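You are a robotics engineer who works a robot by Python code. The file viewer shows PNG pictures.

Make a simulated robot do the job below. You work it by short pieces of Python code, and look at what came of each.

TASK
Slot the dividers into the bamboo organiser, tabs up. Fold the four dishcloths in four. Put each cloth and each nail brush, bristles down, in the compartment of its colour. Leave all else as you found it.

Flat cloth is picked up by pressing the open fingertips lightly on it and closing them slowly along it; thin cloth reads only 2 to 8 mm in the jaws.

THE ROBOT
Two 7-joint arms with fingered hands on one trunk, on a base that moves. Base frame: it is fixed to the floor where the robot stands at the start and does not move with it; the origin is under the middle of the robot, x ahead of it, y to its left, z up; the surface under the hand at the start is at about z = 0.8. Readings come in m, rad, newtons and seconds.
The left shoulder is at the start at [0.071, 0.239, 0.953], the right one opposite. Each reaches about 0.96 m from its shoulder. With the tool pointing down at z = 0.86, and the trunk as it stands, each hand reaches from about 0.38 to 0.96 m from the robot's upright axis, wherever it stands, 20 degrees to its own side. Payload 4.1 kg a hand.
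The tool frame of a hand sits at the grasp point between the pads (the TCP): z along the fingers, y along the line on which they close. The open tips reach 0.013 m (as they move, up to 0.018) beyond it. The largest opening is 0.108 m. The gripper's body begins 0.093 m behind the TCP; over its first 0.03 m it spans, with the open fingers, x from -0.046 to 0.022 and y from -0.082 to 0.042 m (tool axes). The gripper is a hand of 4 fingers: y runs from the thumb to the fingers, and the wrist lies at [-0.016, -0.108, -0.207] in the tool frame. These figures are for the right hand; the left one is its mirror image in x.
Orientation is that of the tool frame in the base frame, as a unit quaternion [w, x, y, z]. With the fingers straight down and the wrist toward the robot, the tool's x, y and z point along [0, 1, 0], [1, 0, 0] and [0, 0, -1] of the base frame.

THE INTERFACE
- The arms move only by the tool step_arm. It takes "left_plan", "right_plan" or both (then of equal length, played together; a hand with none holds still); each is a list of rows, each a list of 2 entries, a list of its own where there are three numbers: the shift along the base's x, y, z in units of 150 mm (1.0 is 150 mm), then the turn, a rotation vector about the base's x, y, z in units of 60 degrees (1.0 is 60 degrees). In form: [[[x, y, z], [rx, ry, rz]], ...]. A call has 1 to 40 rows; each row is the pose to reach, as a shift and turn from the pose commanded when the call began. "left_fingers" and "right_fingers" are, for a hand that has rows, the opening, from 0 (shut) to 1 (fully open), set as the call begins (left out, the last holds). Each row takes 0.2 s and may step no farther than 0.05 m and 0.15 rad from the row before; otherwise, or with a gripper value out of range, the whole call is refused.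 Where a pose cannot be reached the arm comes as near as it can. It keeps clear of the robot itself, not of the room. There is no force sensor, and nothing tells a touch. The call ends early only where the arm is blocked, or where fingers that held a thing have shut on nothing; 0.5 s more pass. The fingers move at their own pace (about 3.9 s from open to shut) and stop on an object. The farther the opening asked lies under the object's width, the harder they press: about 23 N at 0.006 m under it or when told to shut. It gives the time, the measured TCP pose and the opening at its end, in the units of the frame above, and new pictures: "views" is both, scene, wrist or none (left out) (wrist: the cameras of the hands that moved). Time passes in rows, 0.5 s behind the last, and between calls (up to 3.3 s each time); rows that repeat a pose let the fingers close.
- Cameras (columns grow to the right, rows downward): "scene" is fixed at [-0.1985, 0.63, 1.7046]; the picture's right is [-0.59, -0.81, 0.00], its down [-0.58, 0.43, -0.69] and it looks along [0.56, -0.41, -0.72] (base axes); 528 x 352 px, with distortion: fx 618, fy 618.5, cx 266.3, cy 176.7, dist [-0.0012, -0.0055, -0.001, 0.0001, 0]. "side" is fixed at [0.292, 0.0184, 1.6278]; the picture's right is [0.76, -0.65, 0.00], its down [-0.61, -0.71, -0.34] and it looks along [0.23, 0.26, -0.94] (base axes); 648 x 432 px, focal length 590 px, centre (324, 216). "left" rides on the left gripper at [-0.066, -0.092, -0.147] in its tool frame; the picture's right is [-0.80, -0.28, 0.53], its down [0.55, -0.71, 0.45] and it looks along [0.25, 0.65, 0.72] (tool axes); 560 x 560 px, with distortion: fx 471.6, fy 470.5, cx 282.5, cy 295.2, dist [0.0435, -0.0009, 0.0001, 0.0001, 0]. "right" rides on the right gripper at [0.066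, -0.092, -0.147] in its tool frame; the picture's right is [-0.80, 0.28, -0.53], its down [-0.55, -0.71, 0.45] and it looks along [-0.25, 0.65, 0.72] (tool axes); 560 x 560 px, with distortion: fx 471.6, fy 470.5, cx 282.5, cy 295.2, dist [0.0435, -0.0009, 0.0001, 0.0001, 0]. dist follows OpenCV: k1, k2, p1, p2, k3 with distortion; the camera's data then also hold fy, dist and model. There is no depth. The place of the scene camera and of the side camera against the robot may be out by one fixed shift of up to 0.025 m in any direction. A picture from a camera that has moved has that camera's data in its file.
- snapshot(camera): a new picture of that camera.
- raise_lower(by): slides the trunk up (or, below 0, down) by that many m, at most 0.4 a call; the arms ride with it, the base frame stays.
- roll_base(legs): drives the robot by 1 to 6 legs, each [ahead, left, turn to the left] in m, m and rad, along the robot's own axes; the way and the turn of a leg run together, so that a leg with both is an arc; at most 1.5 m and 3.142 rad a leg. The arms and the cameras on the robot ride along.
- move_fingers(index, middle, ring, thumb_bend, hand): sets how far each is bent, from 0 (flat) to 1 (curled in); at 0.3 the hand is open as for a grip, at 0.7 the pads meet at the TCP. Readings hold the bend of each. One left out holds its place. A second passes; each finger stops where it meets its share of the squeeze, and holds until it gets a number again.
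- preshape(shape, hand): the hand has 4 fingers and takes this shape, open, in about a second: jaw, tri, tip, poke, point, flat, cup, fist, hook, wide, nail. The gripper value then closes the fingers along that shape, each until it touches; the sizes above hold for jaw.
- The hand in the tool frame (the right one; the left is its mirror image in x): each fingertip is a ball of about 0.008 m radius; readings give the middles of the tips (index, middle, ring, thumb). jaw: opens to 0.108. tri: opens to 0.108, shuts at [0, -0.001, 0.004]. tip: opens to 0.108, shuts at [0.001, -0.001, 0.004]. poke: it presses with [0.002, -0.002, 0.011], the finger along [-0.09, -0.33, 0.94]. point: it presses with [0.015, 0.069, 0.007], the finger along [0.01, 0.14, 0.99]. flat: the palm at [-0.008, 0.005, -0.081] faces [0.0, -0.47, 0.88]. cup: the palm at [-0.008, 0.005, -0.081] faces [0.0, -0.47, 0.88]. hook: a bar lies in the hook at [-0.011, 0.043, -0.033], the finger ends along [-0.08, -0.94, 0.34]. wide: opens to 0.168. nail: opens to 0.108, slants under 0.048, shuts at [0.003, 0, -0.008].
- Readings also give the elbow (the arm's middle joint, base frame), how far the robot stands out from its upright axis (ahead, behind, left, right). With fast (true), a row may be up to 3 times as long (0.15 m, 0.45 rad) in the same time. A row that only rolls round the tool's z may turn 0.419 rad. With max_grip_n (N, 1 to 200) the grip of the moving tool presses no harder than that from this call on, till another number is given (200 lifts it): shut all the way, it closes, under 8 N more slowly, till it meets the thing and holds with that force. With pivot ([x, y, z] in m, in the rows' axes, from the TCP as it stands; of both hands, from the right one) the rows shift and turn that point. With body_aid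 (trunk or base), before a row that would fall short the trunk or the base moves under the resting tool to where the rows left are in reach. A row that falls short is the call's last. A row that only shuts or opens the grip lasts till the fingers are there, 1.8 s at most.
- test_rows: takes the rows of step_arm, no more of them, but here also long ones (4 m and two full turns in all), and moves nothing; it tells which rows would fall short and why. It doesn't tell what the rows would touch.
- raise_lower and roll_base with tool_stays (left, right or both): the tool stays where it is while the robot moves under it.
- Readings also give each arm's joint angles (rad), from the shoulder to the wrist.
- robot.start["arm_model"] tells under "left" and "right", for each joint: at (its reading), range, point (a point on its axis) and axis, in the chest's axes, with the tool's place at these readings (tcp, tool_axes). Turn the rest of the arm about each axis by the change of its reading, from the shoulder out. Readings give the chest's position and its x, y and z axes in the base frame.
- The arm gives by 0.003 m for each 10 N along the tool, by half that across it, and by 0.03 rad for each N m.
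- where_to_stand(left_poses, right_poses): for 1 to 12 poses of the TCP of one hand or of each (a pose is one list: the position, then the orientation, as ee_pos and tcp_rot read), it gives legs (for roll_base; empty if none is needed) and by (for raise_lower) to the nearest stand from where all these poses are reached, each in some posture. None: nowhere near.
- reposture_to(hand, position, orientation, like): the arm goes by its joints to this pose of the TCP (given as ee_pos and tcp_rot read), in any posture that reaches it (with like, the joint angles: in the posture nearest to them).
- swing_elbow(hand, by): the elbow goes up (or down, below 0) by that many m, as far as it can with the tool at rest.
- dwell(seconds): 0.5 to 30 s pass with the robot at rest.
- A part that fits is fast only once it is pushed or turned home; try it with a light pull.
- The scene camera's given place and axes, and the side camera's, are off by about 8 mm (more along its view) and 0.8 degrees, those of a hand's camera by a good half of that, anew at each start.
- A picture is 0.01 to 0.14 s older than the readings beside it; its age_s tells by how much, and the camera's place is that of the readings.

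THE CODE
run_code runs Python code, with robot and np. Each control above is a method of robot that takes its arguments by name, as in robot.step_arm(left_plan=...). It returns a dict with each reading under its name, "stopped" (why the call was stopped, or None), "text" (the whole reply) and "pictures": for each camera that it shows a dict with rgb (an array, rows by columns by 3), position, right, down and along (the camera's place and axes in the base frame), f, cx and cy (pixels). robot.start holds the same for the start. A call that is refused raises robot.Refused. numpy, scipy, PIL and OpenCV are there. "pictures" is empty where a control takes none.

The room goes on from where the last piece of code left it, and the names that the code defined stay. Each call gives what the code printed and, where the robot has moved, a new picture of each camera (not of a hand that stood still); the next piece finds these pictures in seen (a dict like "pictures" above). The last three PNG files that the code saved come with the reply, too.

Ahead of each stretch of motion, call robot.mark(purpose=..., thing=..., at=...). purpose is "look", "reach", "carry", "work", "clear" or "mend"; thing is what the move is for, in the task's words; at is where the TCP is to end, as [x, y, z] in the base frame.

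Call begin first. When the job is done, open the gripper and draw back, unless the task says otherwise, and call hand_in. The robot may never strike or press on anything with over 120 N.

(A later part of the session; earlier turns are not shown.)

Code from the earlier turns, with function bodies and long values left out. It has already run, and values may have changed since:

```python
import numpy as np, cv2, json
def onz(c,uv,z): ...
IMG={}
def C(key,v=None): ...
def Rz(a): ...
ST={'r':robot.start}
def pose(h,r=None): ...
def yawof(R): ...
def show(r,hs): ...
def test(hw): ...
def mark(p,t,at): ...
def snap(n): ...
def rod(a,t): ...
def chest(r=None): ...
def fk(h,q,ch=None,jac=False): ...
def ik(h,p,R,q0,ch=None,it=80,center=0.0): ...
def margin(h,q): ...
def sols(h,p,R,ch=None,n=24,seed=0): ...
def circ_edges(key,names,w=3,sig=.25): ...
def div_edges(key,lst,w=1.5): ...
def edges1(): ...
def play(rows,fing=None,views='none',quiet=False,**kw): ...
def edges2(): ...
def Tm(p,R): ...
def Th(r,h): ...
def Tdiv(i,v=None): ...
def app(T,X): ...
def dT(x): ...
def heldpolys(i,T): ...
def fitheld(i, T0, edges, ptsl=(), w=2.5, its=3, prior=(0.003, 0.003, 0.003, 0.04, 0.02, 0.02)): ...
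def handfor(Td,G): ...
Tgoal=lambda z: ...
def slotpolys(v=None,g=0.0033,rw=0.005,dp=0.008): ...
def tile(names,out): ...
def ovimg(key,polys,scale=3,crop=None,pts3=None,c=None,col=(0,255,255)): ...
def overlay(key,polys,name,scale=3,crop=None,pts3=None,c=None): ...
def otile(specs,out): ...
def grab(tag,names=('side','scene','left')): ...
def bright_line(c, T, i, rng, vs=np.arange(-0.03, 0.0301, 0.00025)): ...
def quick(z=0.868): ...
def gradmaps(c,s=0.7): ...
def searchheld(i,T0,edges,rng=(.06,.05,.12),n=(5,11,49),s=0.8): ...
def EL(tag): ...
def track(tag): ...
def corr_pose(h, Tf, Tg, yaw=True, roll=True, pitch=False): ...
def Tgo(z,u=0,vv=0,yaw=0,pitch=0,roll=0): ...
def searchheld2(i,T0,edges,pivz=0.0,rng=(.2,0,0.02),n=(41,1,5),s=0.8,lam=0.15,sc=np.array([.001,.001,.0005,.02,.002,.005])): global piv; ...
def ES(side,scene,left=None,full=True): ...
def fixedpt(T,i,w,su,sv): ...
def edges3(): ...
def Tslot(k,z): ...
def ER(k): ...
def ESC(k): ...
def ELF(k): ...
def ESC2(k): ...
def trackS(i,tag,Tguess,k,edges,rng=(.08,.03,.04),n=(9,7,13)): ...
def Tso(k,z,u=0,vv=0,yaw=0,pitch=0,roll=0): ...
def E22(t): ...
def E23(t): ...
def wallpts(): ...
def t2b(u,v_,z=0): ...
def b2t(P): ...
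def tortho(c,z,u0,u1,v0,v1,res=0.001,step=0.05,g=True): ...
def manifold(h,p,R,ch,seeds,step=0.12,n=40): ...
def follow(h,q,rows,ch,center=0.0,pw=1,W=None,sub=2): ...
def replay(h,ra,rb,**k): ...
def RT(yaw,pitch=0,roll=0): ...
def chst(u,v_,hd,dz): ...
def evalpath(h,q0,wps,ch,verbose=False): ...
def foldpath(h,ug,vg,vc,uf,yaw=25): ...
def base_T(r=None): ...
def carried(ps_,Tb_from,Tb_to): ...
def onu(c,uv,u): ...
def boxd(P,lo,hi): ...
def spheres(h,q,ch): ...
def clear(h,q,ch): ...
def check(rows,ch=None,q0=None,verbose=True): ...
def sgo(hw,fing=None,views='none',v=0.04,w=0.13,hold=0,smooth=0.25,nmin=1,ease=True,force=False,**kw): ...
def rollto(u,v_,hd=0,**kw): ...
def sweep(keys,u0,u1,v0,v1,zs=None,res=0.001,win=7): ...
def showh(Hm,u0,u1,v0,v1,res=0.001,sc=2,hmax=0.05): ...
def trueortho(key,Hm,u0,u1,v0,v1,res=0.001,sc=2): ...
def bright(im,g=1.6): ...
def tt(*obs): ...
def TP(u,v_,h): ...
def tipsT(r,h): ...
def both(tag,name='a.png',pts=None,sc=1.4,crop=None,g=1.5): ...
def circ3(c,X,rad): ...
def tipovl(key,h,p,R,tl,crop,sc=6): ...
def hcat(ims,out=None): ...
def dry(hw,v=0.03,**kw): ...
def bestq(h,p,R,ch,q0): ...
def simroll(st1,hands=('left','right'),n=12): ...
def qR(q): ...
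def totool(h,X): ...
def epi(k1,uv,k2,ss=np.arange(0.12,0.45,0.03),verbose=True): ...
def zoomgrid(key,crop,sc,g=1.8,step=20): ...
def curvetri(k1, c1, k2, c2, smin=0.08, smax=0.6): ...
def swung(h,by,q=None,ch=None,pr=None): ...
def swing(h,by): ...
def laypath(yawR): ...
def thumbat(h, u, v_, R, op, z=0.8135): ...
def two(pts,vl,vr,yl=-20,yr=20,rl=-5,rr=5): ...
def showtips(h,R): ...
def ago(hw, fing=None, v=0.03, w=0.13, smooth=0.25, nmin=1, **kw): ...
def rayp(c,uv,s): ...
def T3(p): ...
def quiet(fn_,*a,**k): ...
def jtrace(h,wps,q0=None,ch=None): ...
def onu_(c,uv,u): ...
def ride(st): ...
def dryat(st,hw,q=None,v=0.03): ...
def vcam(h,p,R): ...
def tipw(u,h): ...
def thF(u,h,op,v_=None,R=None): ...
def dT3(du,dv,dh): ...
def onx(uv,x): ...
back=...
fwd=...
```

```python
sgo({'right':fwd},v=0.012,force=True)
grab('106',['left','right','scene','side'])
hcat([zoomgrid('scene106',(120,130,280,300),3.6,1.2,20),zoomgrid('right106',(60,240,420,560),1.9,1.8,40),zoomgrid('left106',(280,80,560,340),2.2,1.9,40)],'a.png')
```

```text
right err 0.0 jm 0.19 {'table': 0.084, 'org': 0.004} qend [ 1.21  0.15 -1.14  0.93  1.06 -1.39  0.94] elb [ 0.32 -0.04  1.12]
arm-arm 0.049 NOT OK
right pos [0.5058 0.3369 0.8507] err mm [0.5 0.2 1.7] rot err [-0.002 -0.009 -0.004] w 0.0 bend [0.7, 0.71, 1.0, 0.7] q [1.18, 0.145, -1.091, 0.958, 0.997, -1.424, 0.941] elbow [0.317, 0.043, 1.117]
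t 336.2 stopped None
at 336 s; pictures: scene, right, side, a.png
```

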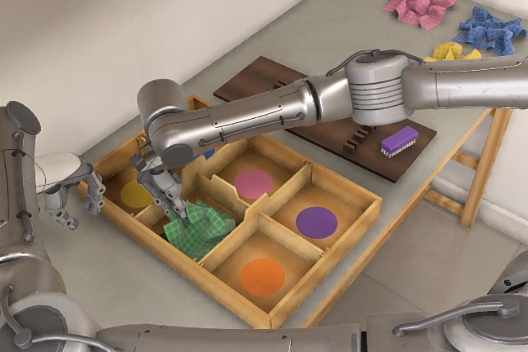

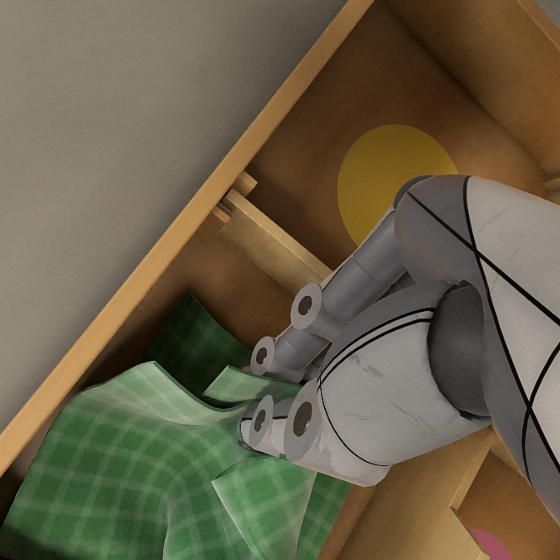

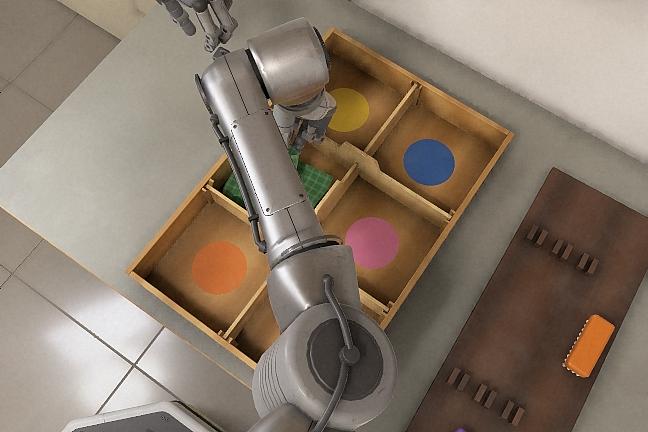

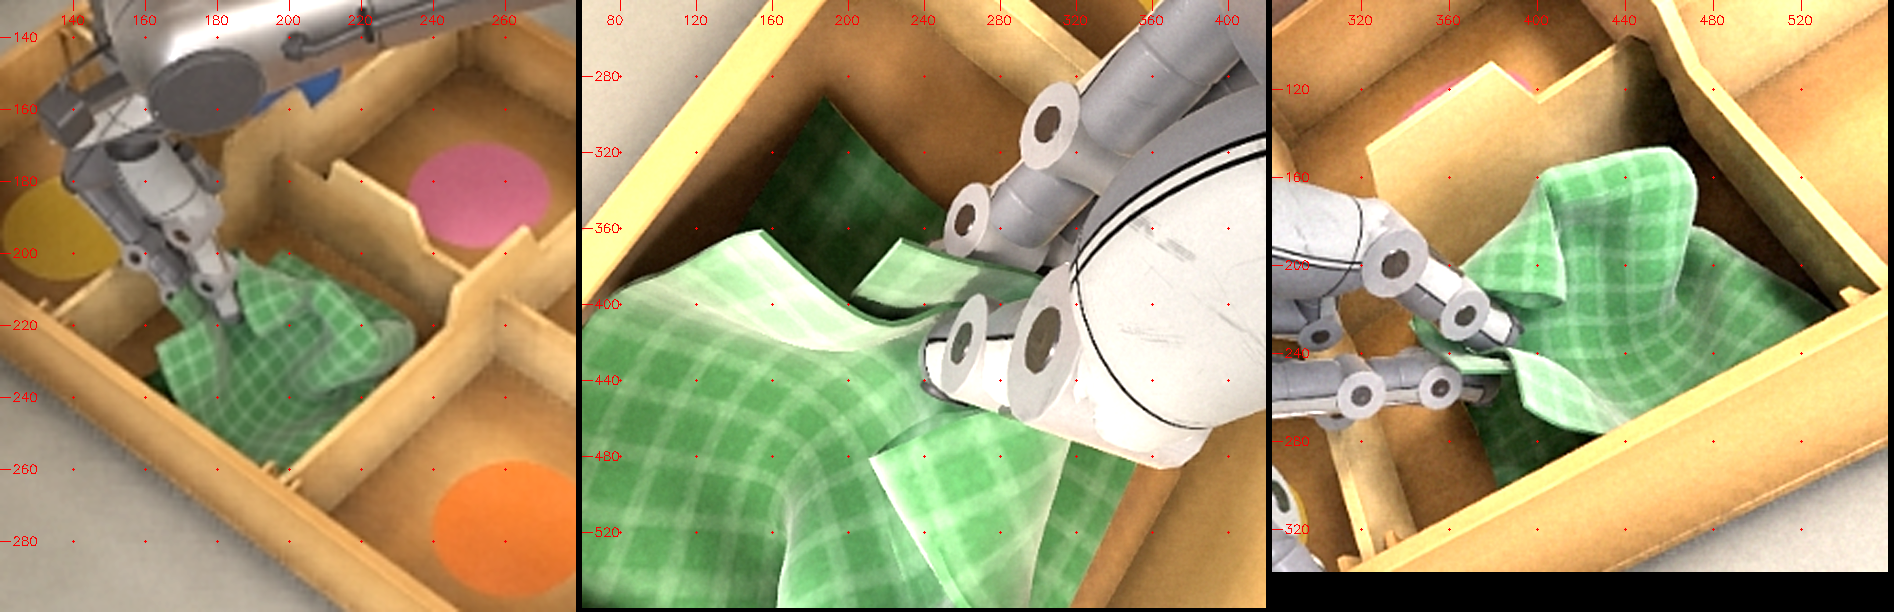

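```python
mark('clear','green dishcloth',TP(0.54,0.16,0.13))
sgo({'right':[(TP(0.574,0.198,0.058),RT(3,-24,0))]},fing={'right':0.2},nmin=4,force=True)
sgo({'right':[(TP(0.588,0.198,0.09),RT(3,-18,0)),(TP(0.57,0.17,0.125),RT(0,-5,0)),(TP(0.545,0.155,0.13),RT(0,0,0))]},v=0.02,force=True)
grab('107',['left','right','scene','side'])
hcat([zoomgrid('scene107',(120,130,280,300),3.6,1.2,20),zoomgrid('right107',(0,240,360,560),1.9,1.8,40),zoomgrid('left107',(280,80,560,340),2.2,1.9,40)],'a.png')
```

```text
right err 0.0 jm 0.54 {'table': 0.086, 'org': 0.006} qend [ 1.15  0.2  -1.11  1.1   0.91 -1.4   1.03] elb [ 0.32 -0.06  1.11]
arm-arm 0.052 NOT OK
right pos [0.5028 0.3375 0.8593] err mm [-2.5  0.8  2.3] rot err [-0.002 -0.013  0.004] w 0.023 bend [0.61, 0.64, 0.95, 0.62] q [1.147, 0.213, -1.127, 1.143, 0.906, -1.405, 1.054] elbow [0.324, 0.015, 1.11]
t 337.5 stopped None
right err 0.0 jm 0.5 {'org': 0.023} qend [ 1.03  0.46 -1.18  1.74  0.49 -1.5   1.41] elb [ 0.3  -0.17  1.1 ]
arm-arm 0.058 OK
right pos [0.4881 0.2871 0.9289] err mm [-0.  -0.6 -0.1] rot err [ 0.    -0.003  0.001] w 0.0226 bend [0.61, 0.62, 0.95, 0.61] q [1.023, 0.469, -1.168, 1.763, 0.475, -1.52, 1.407] elbow [0.333, -0.093, 1.094]
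t 339.5 stopped None
at 339 s; pictures: scene, right, side, a.png
```

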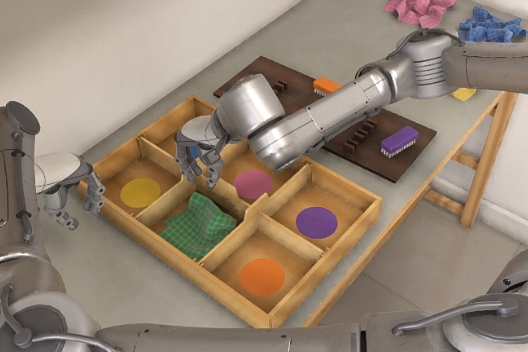

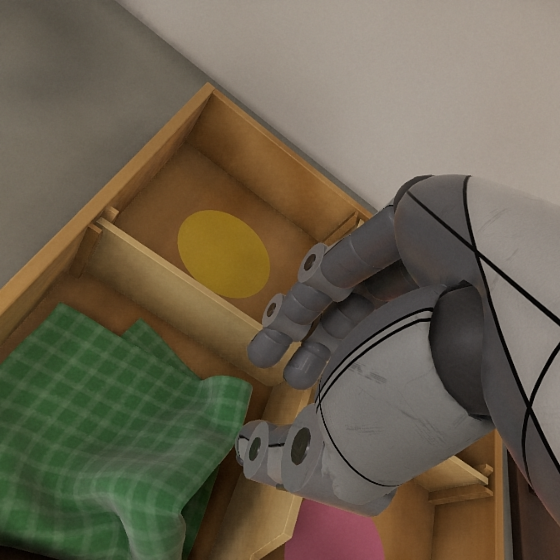

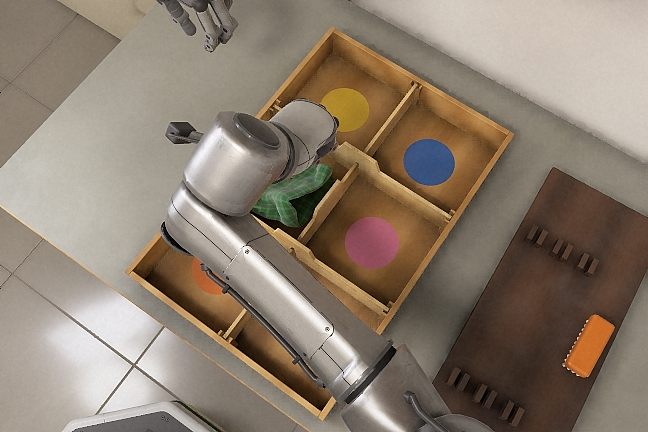

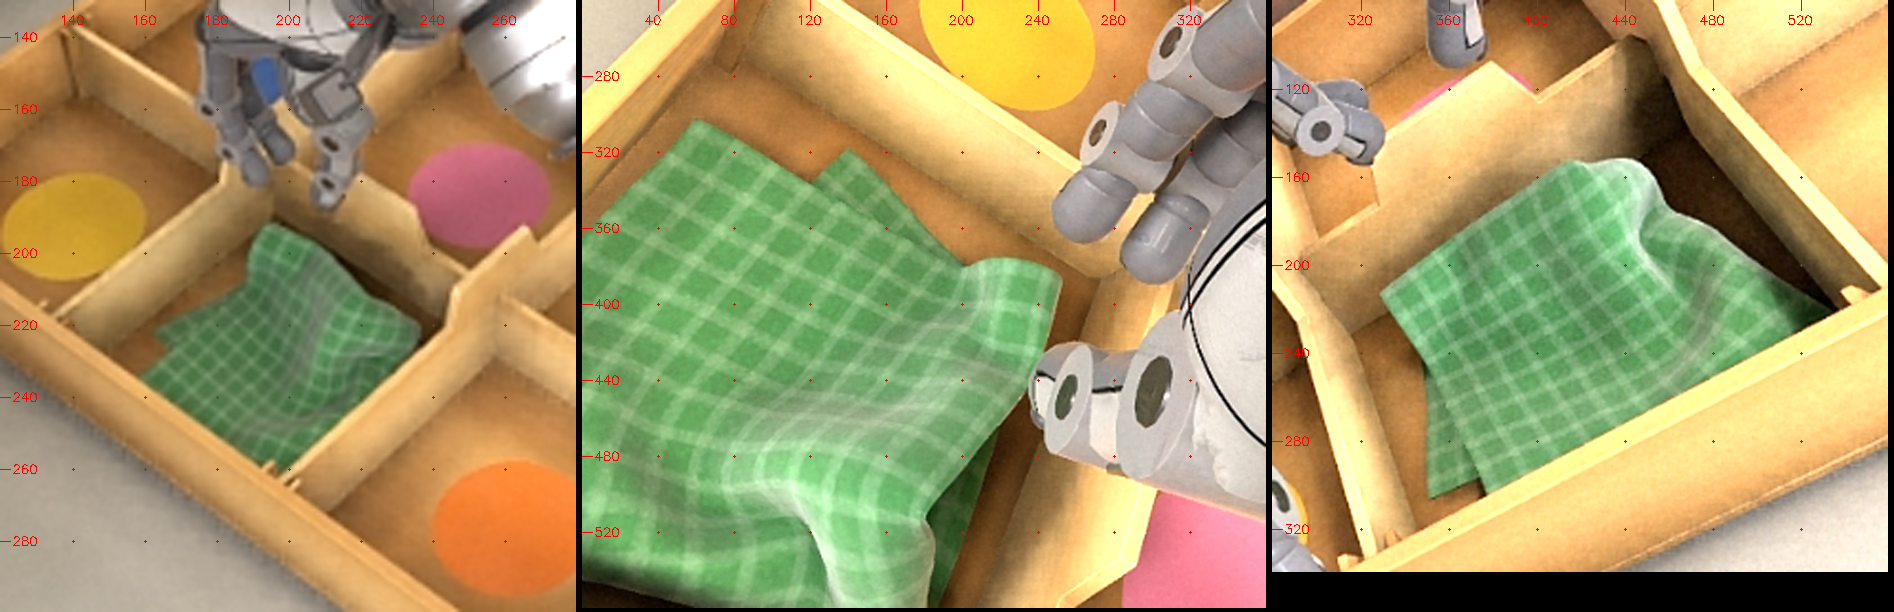

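```python
print('C',tt(('left107',(351,306)),('right107',(140,318))))
print('F',tt(('left107',(329,213)),('right107',(251,386))))
r=curvetri('left107',[(345,202),(370,183),(395,167),(410,154)],'right107',[(251,386),(245,420),(225,455),(200,485),(182,510),(185,540),(178,559)])
print(tt(('left107',(442,153)),('scene107',(232,219))))
hcat([tortho(C('right107'),0.815,0.45,0.64,0.09,0.28,res=0.0003),tortho(C('scene107'),0.815,0.45,0.64,0.09,0.28,res=0.0003),tortho(C('left107'),0.815,0.45,0.64,0.09,0.28,res=0.0003)],'a.png')
```

```text
[0.6137 0.2112 0.0075] [array([-0.1, -0. ]), array([-0.1,  0. ])]
C [0.6137 0.2112 0.0075]
[0.5944 0.1351 0.0402] [array([-0.2, -0. ]), array([-0.2,  0.1])]
F [0.5944 0.1351 0.0402]
(345, 202) [0.578 0.13  0.037] res 0.2 toolL [-0.052  0.219  0.145]
(370, 183) [0.552 0.135 0.044] res 0.4 toolL [-0.078  0.212  0.138]
(395, 167) [0.529 0.144 0.051] res 0.2 toolL [-0.1    0.202  0.13 ]
(410, 154) [0.515 0.149 0.059] res 0.4 toolL [-0.113  0.195  0.122]
[0.4939 0.1411 0.0361] [array([-1.3, -0.7]), array([-0. ,  0.6])]
[0.4939 0.1411 0.0361]
at 339 s; pictures: a.png
```

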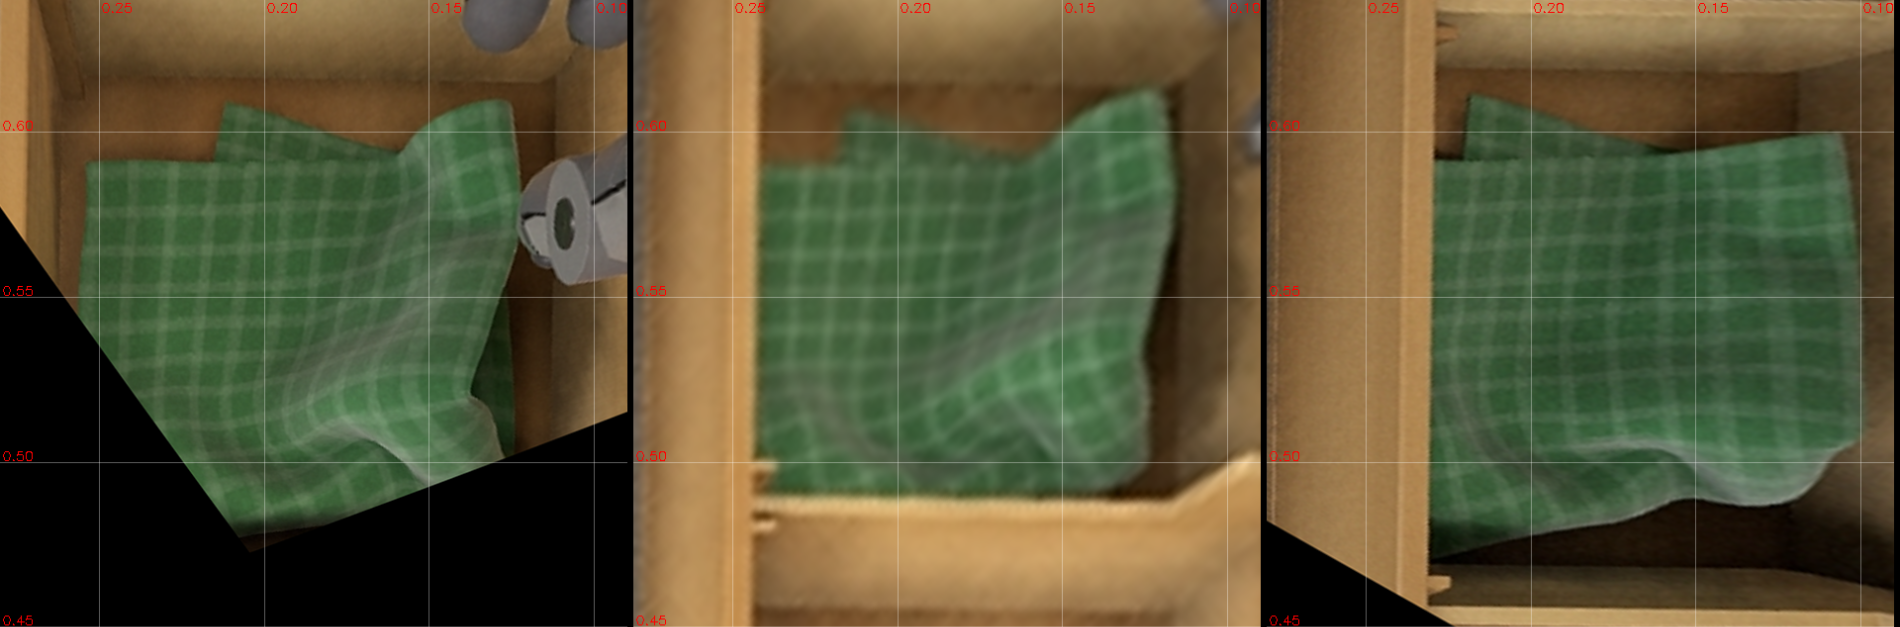

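```python
r=robot.preshape(shape='point',hand='right'); ST['r']=r
print(r['right_fingertips'], r['right_bend'])
tipP=np.array(r['right_fingertips'][0]); print(T3(pose('right')[0]))
def fing(u,v_,h,R,t_=None):
    "pose that puts the lowest point of the index tip at (u,v,h)"
    t_=tipP if t_ is None else t_
    return (TP(u,v_,h+0.008)-R@t_,R)
Rp=RT(0,0,0)
path=[fing(0.602,0.203,0.07,Rp),fing(0.604,0.203,0.02,Rp),fing(0.604,0.203,0.0062,Rp)]
dry({'right':path+[fing(0.598,0.236,0.0062,Rp)]})
```

```text
[[0.0148, 0.0727, -0.0015], [-0.0113, -0.0093, -0.0537], [-0.027, -0.0099, -0.0646], [0.012, 0.0381, -0.0299]] [0.24, 0.95, 0.97, 0.96]
[0.545 0.155 0.13 ]
right err 0.0 jm 0.5 {'table': 0.062, 'org': -0.018} qend [ 0.94  0.26 -1.32  1.47  0.32 -1.36  1.5 ] elb [ 0.28 -0.11  1.04]
arm-arm 0.147 NOT OK
at 341 s; pictures: scene, right, side
```

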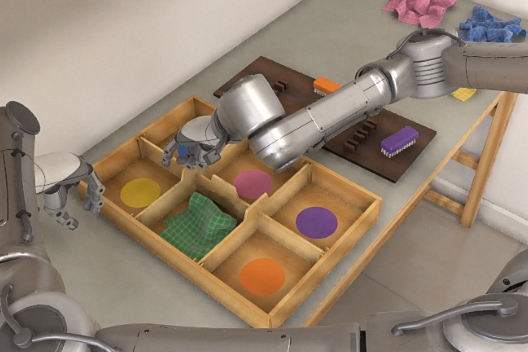

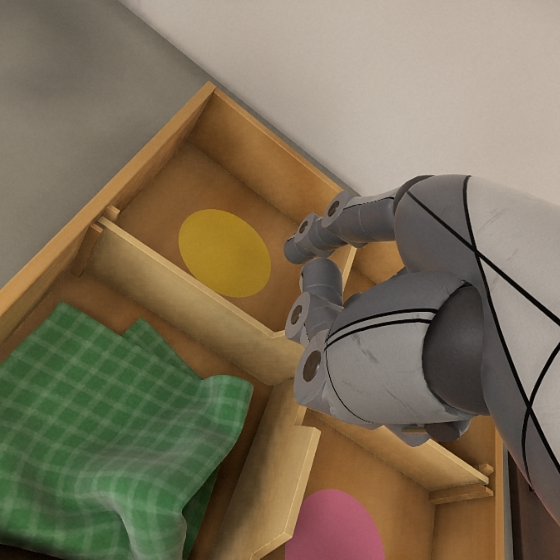

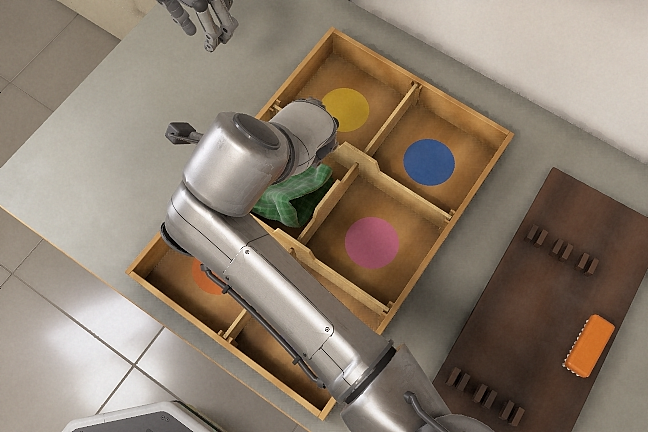

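```python
mark('work','green dishcloth',fing(0.598,0.236,0.0062,Rp)[0])
sgo({'right':path},v=0.02,force=True,smooth=0.1)
print(tipsT(ST['r'],'right')[0])
sgo({'right':[fing(0.598,0.236,0.0062,Rp)]},v=0.008,force=True)
print(tipsT(ST['r'],'right')[0])
sgo({'right':[fing(0.596,0.236,0.03,Rp),fing(0.57,0.19,0.085,Rp)]},v=0.02,force=True)
grab('108',['left','right','scene','side'])
hcat([zoomgrid('scene108',(120,130,280,300),3.6,1.2,20),zoomgrid('right108',(0,140,360,460),1.9,1.8,40),zoomgrid('left108',(280,80,560,340),2.2,1.9,40)],'a.png')
```

```text
right err 0.0 jm 0.5 {'table': 0.062, 'org': -0.018} qend [ 0.93  0.33 -1.31  1.53  0.32 -1.34  1.49] elb [ 0.28 -0.13  1.04]
arm-arm 0.147 NOT OK
right pos [0.466  0.316  0.8127] err mm [-0.5 -0.4  1. ] rot err [ 0.    -0.003  0.003] w 0.0 bend [0.27, 0.99, 1.0, 0.99] q [0.918, 0.339, -1.302, 1.543, 0.309, -1.347, 1.48] elbow [0.3, -0.063, 1.04]
t 343.2 stopped None
[0.5994 0.2022 0.8128]
right err 0.0 jm 0.65 {'table': 0.062, 'org': -0.018} qend [ 0.94  0.26 -1.32  1.47  0.31 -1.36  1.5 ] elb [ 0.28 -0.1   1.04]
arm-arm 0.147 NOT OK
right pos [0.4534 0.3457 0.8124] err mm [ 1.1 -1.1  0.7] rot err [ 0.002 -0.007 -0.002] w 0.1037 bend [0.28, 0.99, 1.0, 0.99] q [0.93, 0.262, -1.306, 1.487, 0.295, -1.37, 1.496] elbow [0.293, -0.034, 1.037]
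t 344.9 stopped None
[0.5937 0.2338 0.8117]
right err 0.0 jm 0.44 {'table': 0.067, 'org': -0.013} qend [ 0.94  0.41 -1.23  1.81  0.37 -1.56  1.48] elb [ 0.28 -0.16  1.06]
arm-arm 0.145 NOT OK
right pos [0.4371 0.2952 0.8909] err mm [ 0.2 -0.   0.4] rot err [ 0.002 -0.001 -0.002] w 0.1037 bend [0.28, 0.99, 1.0, 0.99] q [0.948, 0.421, -1.23, 1.822, 0.37, -1.567, 1.489] elbow [0.315, -0.088, 1.061]
t 346.7 stopped None
at 347 s; pictures: scene, right, side, a.png
```

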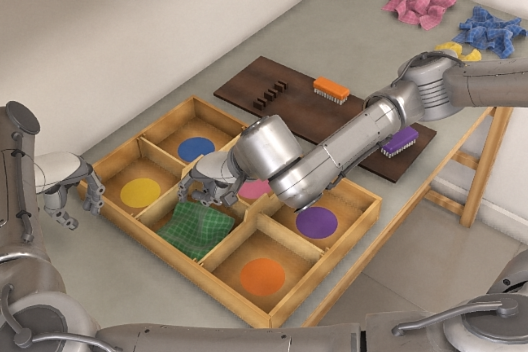

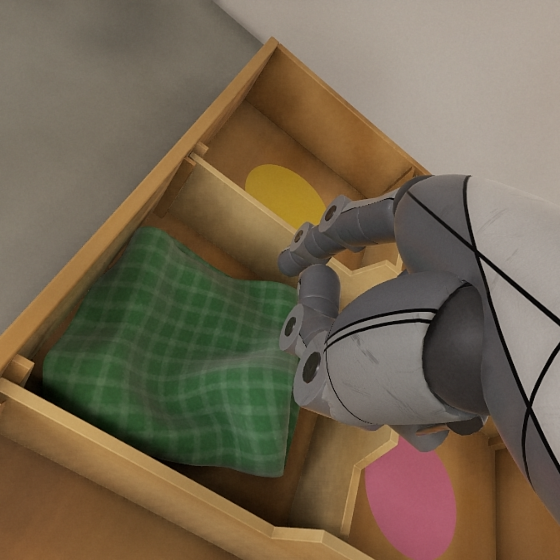

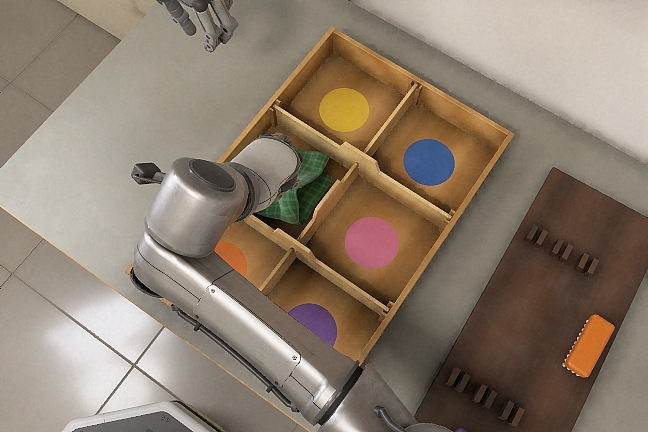

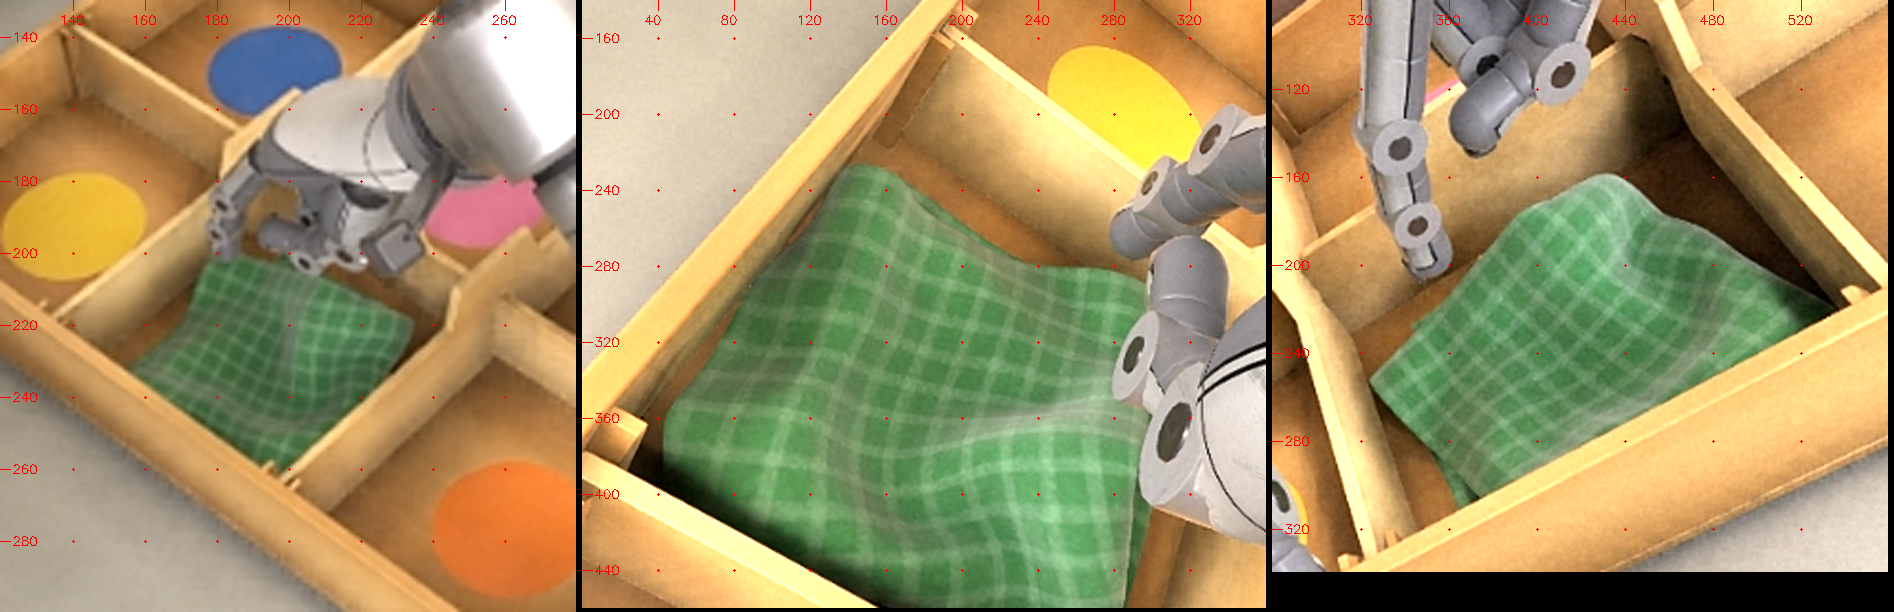

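```python
hcat([tortho(C('right108'),0.82,0.45,0.64,0.09,0.28,res=0.00025),zoomgrid('right108',(80,200,240,330),6,2.2,20)],'a.png')
print('F',tt(('left108',(324,253)),('side108',(328,157))))
print(tt(('scene108',(177,201)),('left108',(324,253))))
for uv in [(143,228),(160,228),(115,262),(50,355),(230,278),(283,477)]:
    print(uv,[T3(np.ravel(onz(C('right108'),uv,0.799+hh))) for hh in (0.01,0.02,0.03)])
```

```text
[0.6158 0.1532 0.0188] [array([ 0.9, -0.2]), array([ 0.3, -0.4])]
F [0.6158 0.1532 0.0188]
[0.6122 0.1671 0.031 ] [array([-0.1, -0.8]), array([1.6, 0.8])]
[0.6122 0.1671 0.031 ]
(143, 228) [array([0.597, 0.261, 0.01 ]), array([0.589, 0.26 , 0.02 ]), array([0.581, 0.259, 0.03 ])]
(160, 228) [array([0.605, 0.253, 0.01 ]), array([0.597, 0.252, 0.02 ]), array([0.588, 0.252, 0.03 ])]
(115, 262) [array([0.566, 0.262, 0.01 ]), array([0.559, 0.261, 0.02 ]), array([0.552, 0.26 , 0.03 ])]
(50, 355) [array([0.501, 0.259, 0.01 ]), array([0.497, 0.258, 0.02 ]), array([0.493, 0.257, 0.03 ])]
(230, 278) [array([0.603, 0.199, 0.01 ]), array([0.595, 0.201, 0.02 ]), array([0.586, 0.203, 0.03 ])]
(283, 477) [array([0.505, 0.121, 0.01 ]), array([0.5  , 0.126, 0.02 ]), array([0.496, 0.131, 0.03 ])]
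at 347 s; pictures: a.png
```

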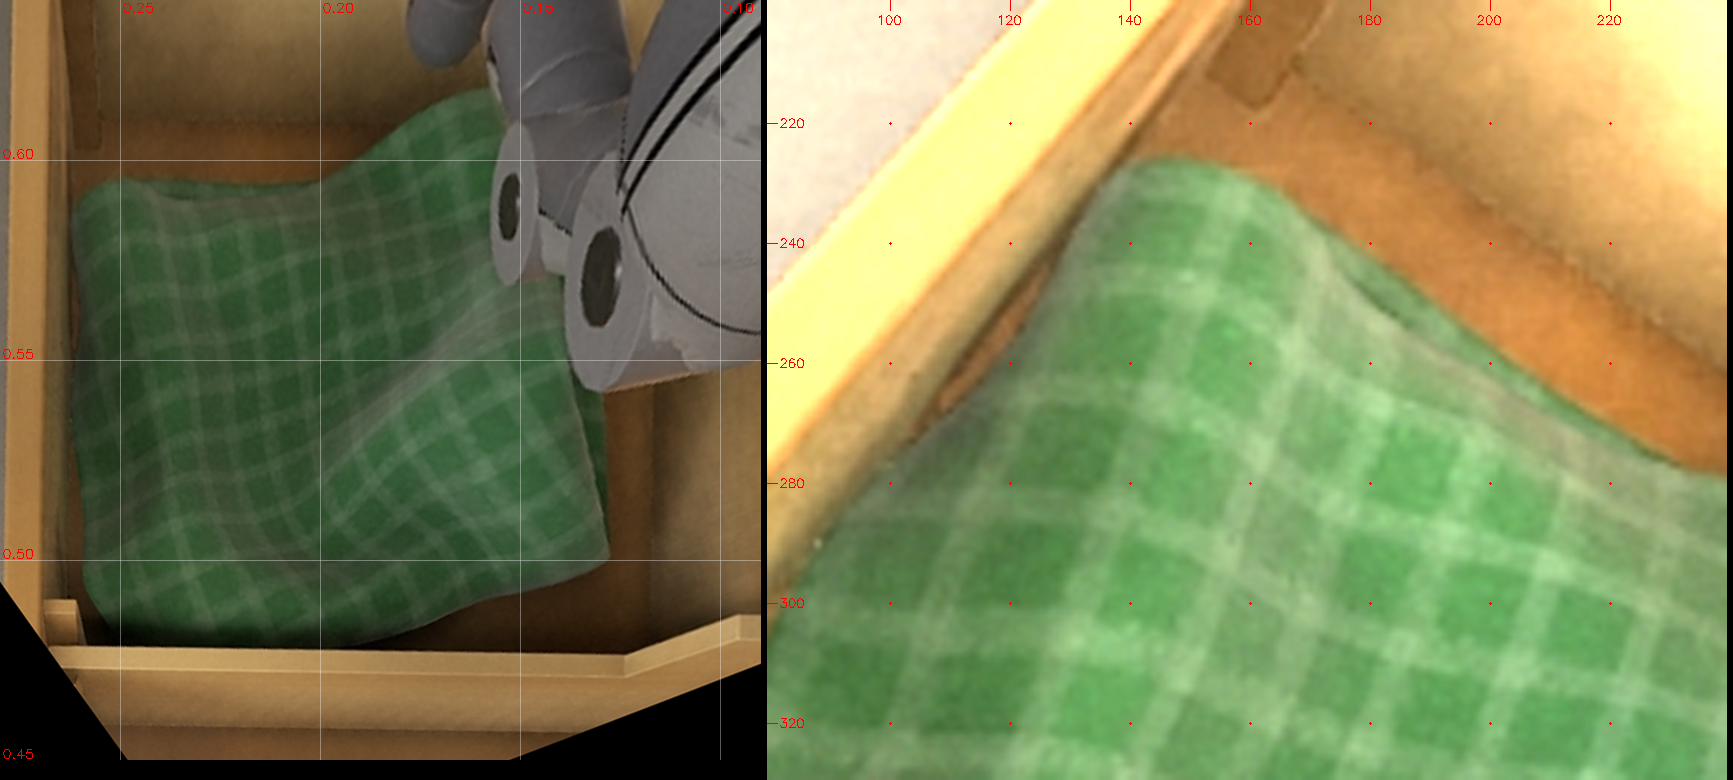

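```python
sgo({'right':[(TP(0.515,0.16,0.11),RT(0,-5,-6))]},v=0.02,force=True)
r=robot.preshape(shape='tri',hand='right'); ST['r']=r
print(r['right_width'],r['right_bend'])
mark('work','green dishcloth',TP(0.52,0.152,0.025))
Rq_=RT(0,-8,-6)
sgo({'right':[(TP(0.518,0.155,0.10),Rq_)]},fing={'right':0.12},nmin=14,force=True)
print(ST['r']['right_width'])
sgo({'right':[(TP(0.52,0.152,0.045),Rq_),(TP(0.52,0.152,0.025),Rq_)]},v=0.012,hold=3,force=True)
print(tipsT(ST['r'],'right'))
grab('109',['left','right','scene'])
sgo({'right':[(TP(0.52,0.152,0.06),Rq_),(TP(0.525,0.16,0.13),RT(0,-5,-3))]},v=0.02,force=True)
grab('110',['left','right','scene','side'])
hcat([zoomgrid('left109',(280,80,560,340),2.2,1.9,40),zoomgrid('left110',(280,80,560,340),2.2,1.9,40),zoomgrid('right110',(0,240,360,560),1.8,1.8,40)],'a.png')
```

```text
right err 0.0 jm 0.38 {'org': 0.065} qend [ 1.04  0.41 -1.21  1.74  0.54 -1.63  1.39] elb [ 0.31 -0.15  1.09]
arm-arm 0.153 OK
right pos [0.4575 0.2844 0.9091] err mm [-0.3 -0.6  0.1] rot err [-0.004 -0.003 -0.004] w 0.1037 bend [0.28, 0.99, 1.0, 0.99] q [1.03, 0.41, -1.196, 1.751, 0.525, -1.649, 1.386] elbow [0.33, -0.071, 1.088]
t 347.7 stopped None
0.0991 [0.3, 0.37, 0.96, 0.32]
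right err 0.0 jm 0.37 {'org': 0.068} qend [ 1.05  0.42 -1.22  1.7   0.6  -1.6   1.37] elb [ 0.31 -0.15  1.1 ]
arm-arm 0.147 OK
right pos [0.4621 0.2806 0.8993] err mm [ 0.1 -0.3  0.3] rot err [-0.    -0.004 -0.005] w 0.0129 bend [0.65, 0.65, 0.95, 0.66] q [1.026, 0.41, -1.18, 1.714, 0.571, -1.627, 1.353] elbow [0.329, -0.072, 1.087]
t 353.4 stopped None
0.0129
right err 0.0 jm 0.4 {'table': 0.073, 'org': -0.007} qend [ 0.96  0.38 -1.27  1.57  0.5  -1.47  1.36] elb [ 0.29 -0.15  1.06]
arm-arm 0.147 NOT OK
right pos [0.4647 0.2784 0.8249] err mm [ 0.  -0.1  0.9] rot err [-0.    -0.004 -0.005] w 0.0152 bend [0.65, 0.65, 0.95, 0.64] q [0.953, 0.377, -1.258, 1.588, 0.485, -1.485, 1.36] elbow [0.312, -0.072, 1.056]
t 356.1 stopped None
[[0.5332 0.16   0.818 ]
 [0.5341 0.1415 0.82  ]
 [0.5206 0.1319 0.8877]
 [0.5041 0.1517 0.824 ]]
right err 0.0 jm 0.4 {'table': 0.08, 'org': -0.0} qend [ 1.05  0.43 -1.16  1.75  0.57 -1.61  1.38] elb [ 0.31 -0.16  1.1 ]
arm-arm 0.148 NOT OK
right pos [0.4679 0.2873 0.9296] err mm [ 0.4 -0.2  0.6] rot err [-0.005 -0.001  0.001] w 0.014 bend [0.65, 0.65, 0.95, 0.65] q [1.038, 0.428, -1.143, 1.759, 0.555, -1.627, 1.367] elbow [0.333, -0.076, 1.094]
t 357.9 stopped None
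at 358 s; pictures: scene, right, side, a.png
```

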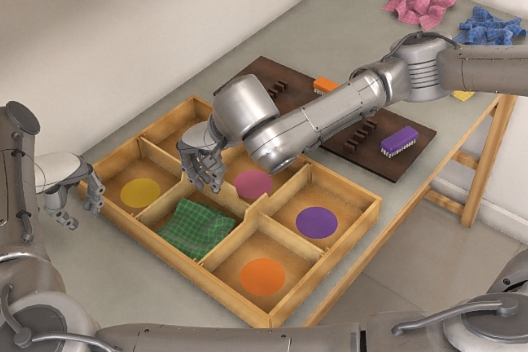

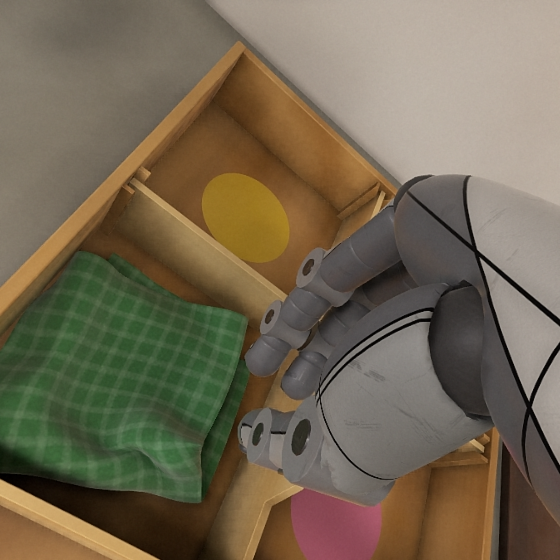

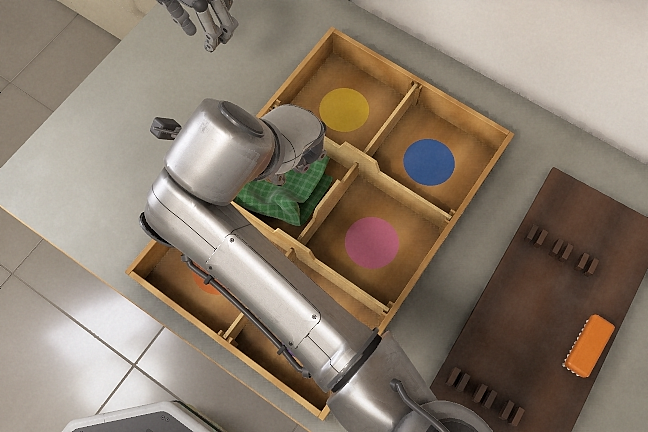

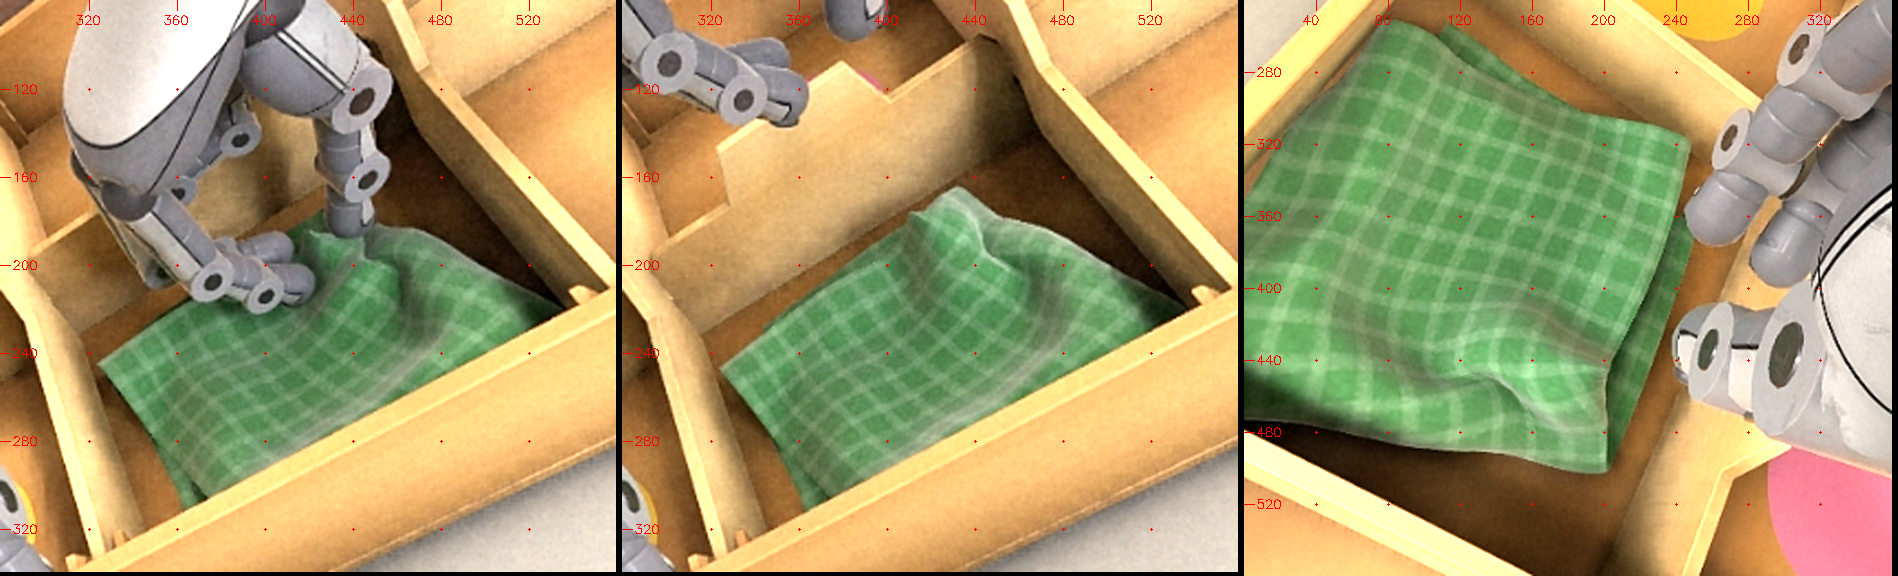

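```python
r=curvetri('left110',[(324,248),(345,228),(375,208),(400,192),(411,176),(431,164)],'right110',[(247,318),(240,360),(222,400),(203,437),(200,450),(201,480),(201,500)])
print(tt(('left110',(411,176)),('right110',(201,447))), tt(('left110',(443,192)),('right110',(135,449))))
# organiser check: compare side pictures
import cv2
A_=cv2.cvtColor(C('side91')['rgb'] if False else C('side99')['rgb'],cv2.COLOR_RGB2GRAY).astype(np.float32); B_=cv2.cvtColor(C('side110')['rgb'],cv2.COLOR_RGB2GRAY).astype(np.float32)
for (x0,y0,x1,y1) in [(390,70,520,230),(330,200,460,310)]:
    print(cv2.phaseCorrelate(A_[y0:y1,x0:x1].copy(),B_[y0:y1,x0:x1].copy()))
hcat([tortho(C('right110'),0.82,0.45,0.64,0.09,0.28,res=0.0003)],'a.png')
```

```text
(324, 248) [0.614 0.152 0.023] res 0.3 toolL [-0.015  0.199  0.158]
(345, 228) [0.59  0.146 0.025] res 0.2 toolL [-0.04   0.203  0.156]
(375, 208) [0.559 0.143 0.024] res 0.4 toolL [-0.07   0.203  0.157]
(400, 192) [0.535 0.145 0.026] res 0.2 toolL [-0.094  0.2    0.155]
(411, 176) [0.522 0.148 0.037] res 0.1 toolL [-0.107  0.196  0.143]
(431, 164) [0.503 0.128 0.019] res 0.2 toolL [-0.128  0.213  0.163]
[0.5218 0.1469 0.0363] [array([ 0.3, -0. ]), array([ 0.4, -0.3])]
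[0.5073 0.1765 0.0307] [array([ 2.4, -0.2]), array([ 2.9, -2.2])]
[0.5218 0.1469 0.0363] [0.5073 0.1765 0.0307]
((0.5588459572451399, -0.20779475421156235), 0.9675550315998218)
((0.5321530230687017, -0.17997198370279932), 0.9442927818533815)
at 358 s; pictures: a.png
```

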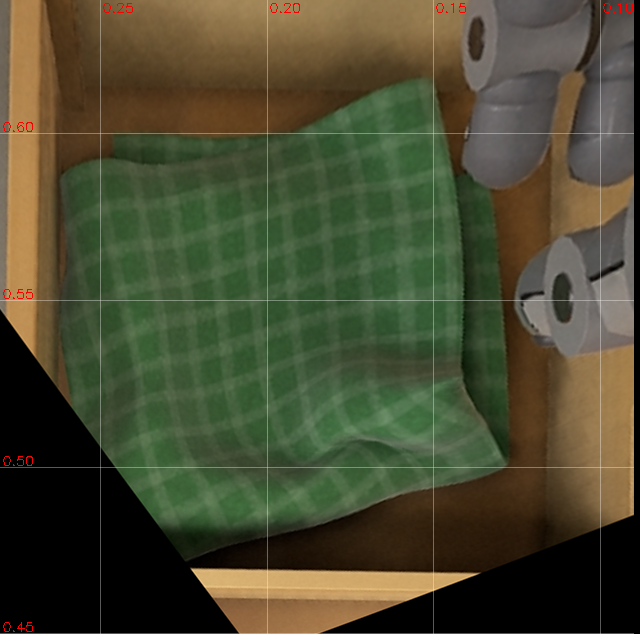

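```python
hcat([zoomgrid('left88',(240,160,520,420),3.3,1.7,20),zoomgrid('left89',(150,30,560,360),2.4,1.6,20)],'a.png')
hcat([zoomgrid('scene110',(410,30,510,110),8,1.2,10) if False else zoomgrid('scene94',(410,30,510,110),8,1.2,10),zoomgrid('left83',(370,30,560,300),3.2,2.0,20)],'b.png')
hcat([tortho(C('left88'),0.805,0.28,0.53,-0.70,-0.44,res=0.0004),tortho(C('left89'),0.805,0.28,0.53,-0.70,-0.44,res=0.0004)],'c.png')
```

```text
Traceback (most recent call last):
  File "code214", line 2, in <module>
    hcat([zoomgrid('scene110',(410,30,510,110),8,1.2,10) if False else zoomgrid('scene94',(410,30,510,110),8,1.2,10),zoomgrid('left83',(370,30,560,300),3.2,2.0,20)],'b.png')
                                                                       ~~~~~~~~^^^^^^^^^^^^^^^^^^^^^^^^^^^^^^^^^^^^^
  File "code95", line 2, in zoomgrid
    im=bright(ovimg(key,[],sc,crop),g).copy()
              ~~~~~^^^^^^^^^^^^^^^^
  File "code22", line 3, in ovimg
    c=c or C(key); img=c['rgb']; x0,y0=(crop[0],crop[1]) if crop else (0,0)
           ~^^^^^
  File "code4", line 35, in C
    v=v or V(); n,c=IMG[key]; return corr(c,v[n])
                    ~~~^^^^^
KeyError: 'scene94'
at 358 s; pictures: a.png
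```

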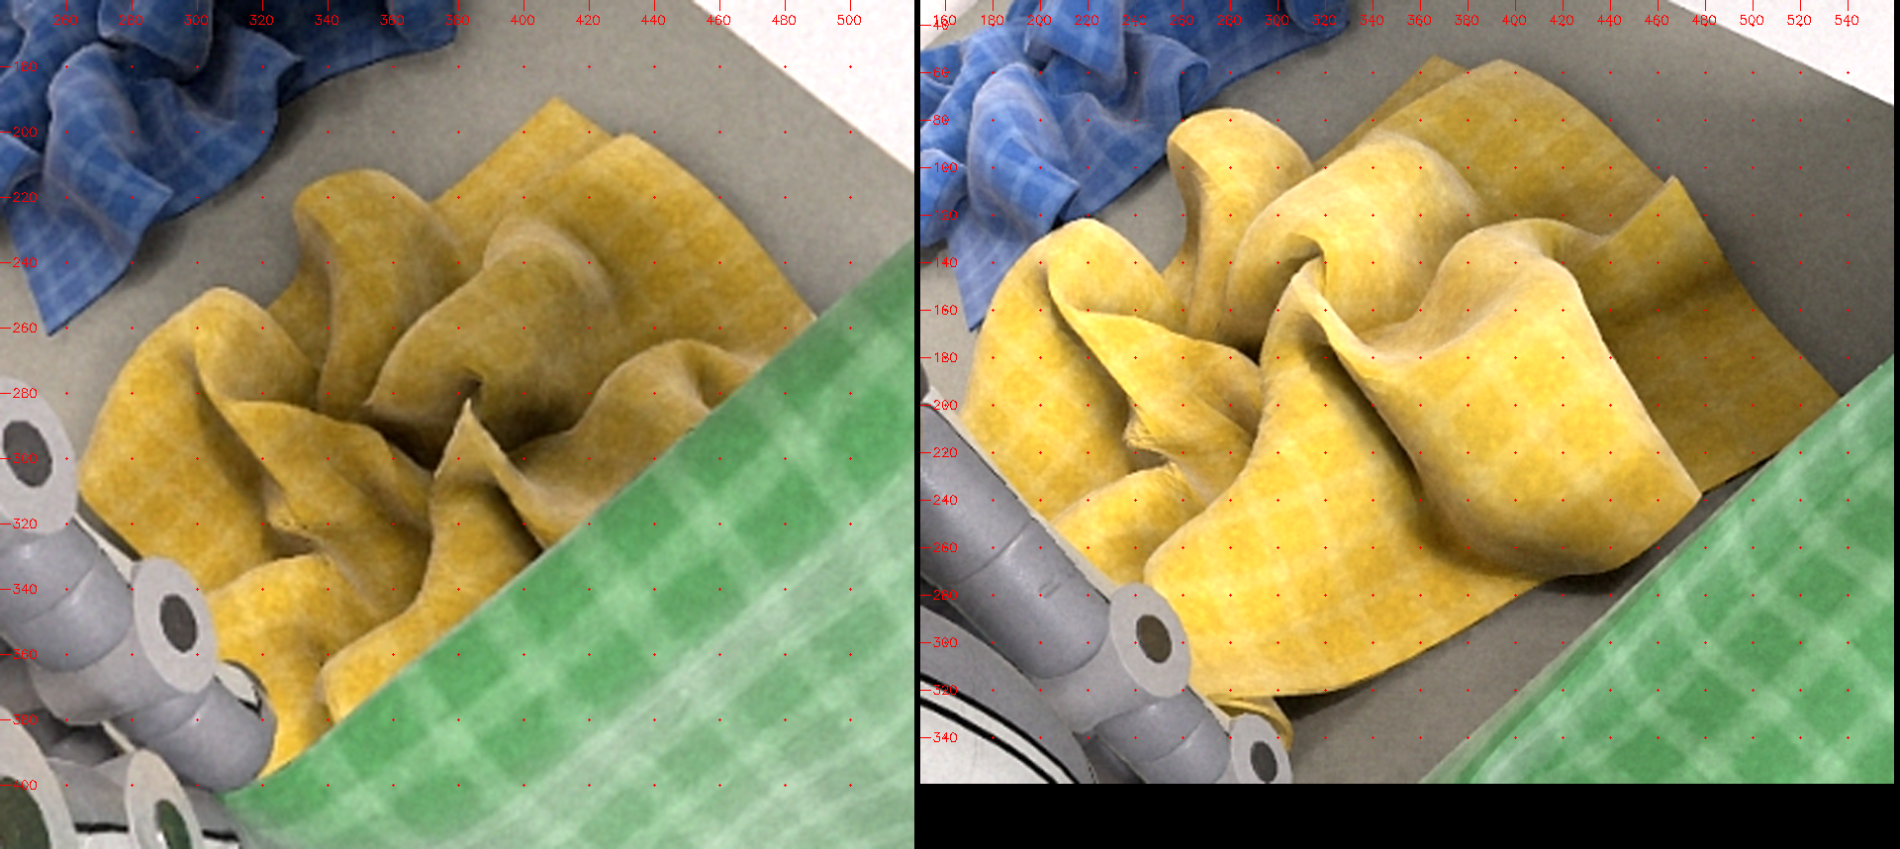

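```python
print([k for k in IMG if k.startswith('scene')][-25:])
hcat([zoomgrid('scene101',(400,30,510,110),8,1.2,10),zoomgrid('left86',(360,0,560,270),3.2,2.0,20)],'b.png')
hcat([tortho(C('left88'),0.805,0.28,0.53,-0.70,-0.44,res=0.0004),tortho(C('left89'),0.805,0.28,0.53,-0.70,-0.44,res=0.0004),tortho(C('scene101'),0.805,0.28,0.53,-0.70,-0.44,res=0.0004)],'c.png')
```

```text
['scene78', 'scene79', 'scene80', 'scene81', 'scene82', 'scene83', 'scene85', 'scene86', 'scene87', 'scene88', 'scene89', 'scene90', 'scene98', 'scene99', 'scene100', 'scene101', 'scene102', 'scene103', 'scene104', 'scene105', 'scene106', 'scene107', 'scene108', 'scene109', 'scene110']
at 358 s; pictures: b.png, c.png
```

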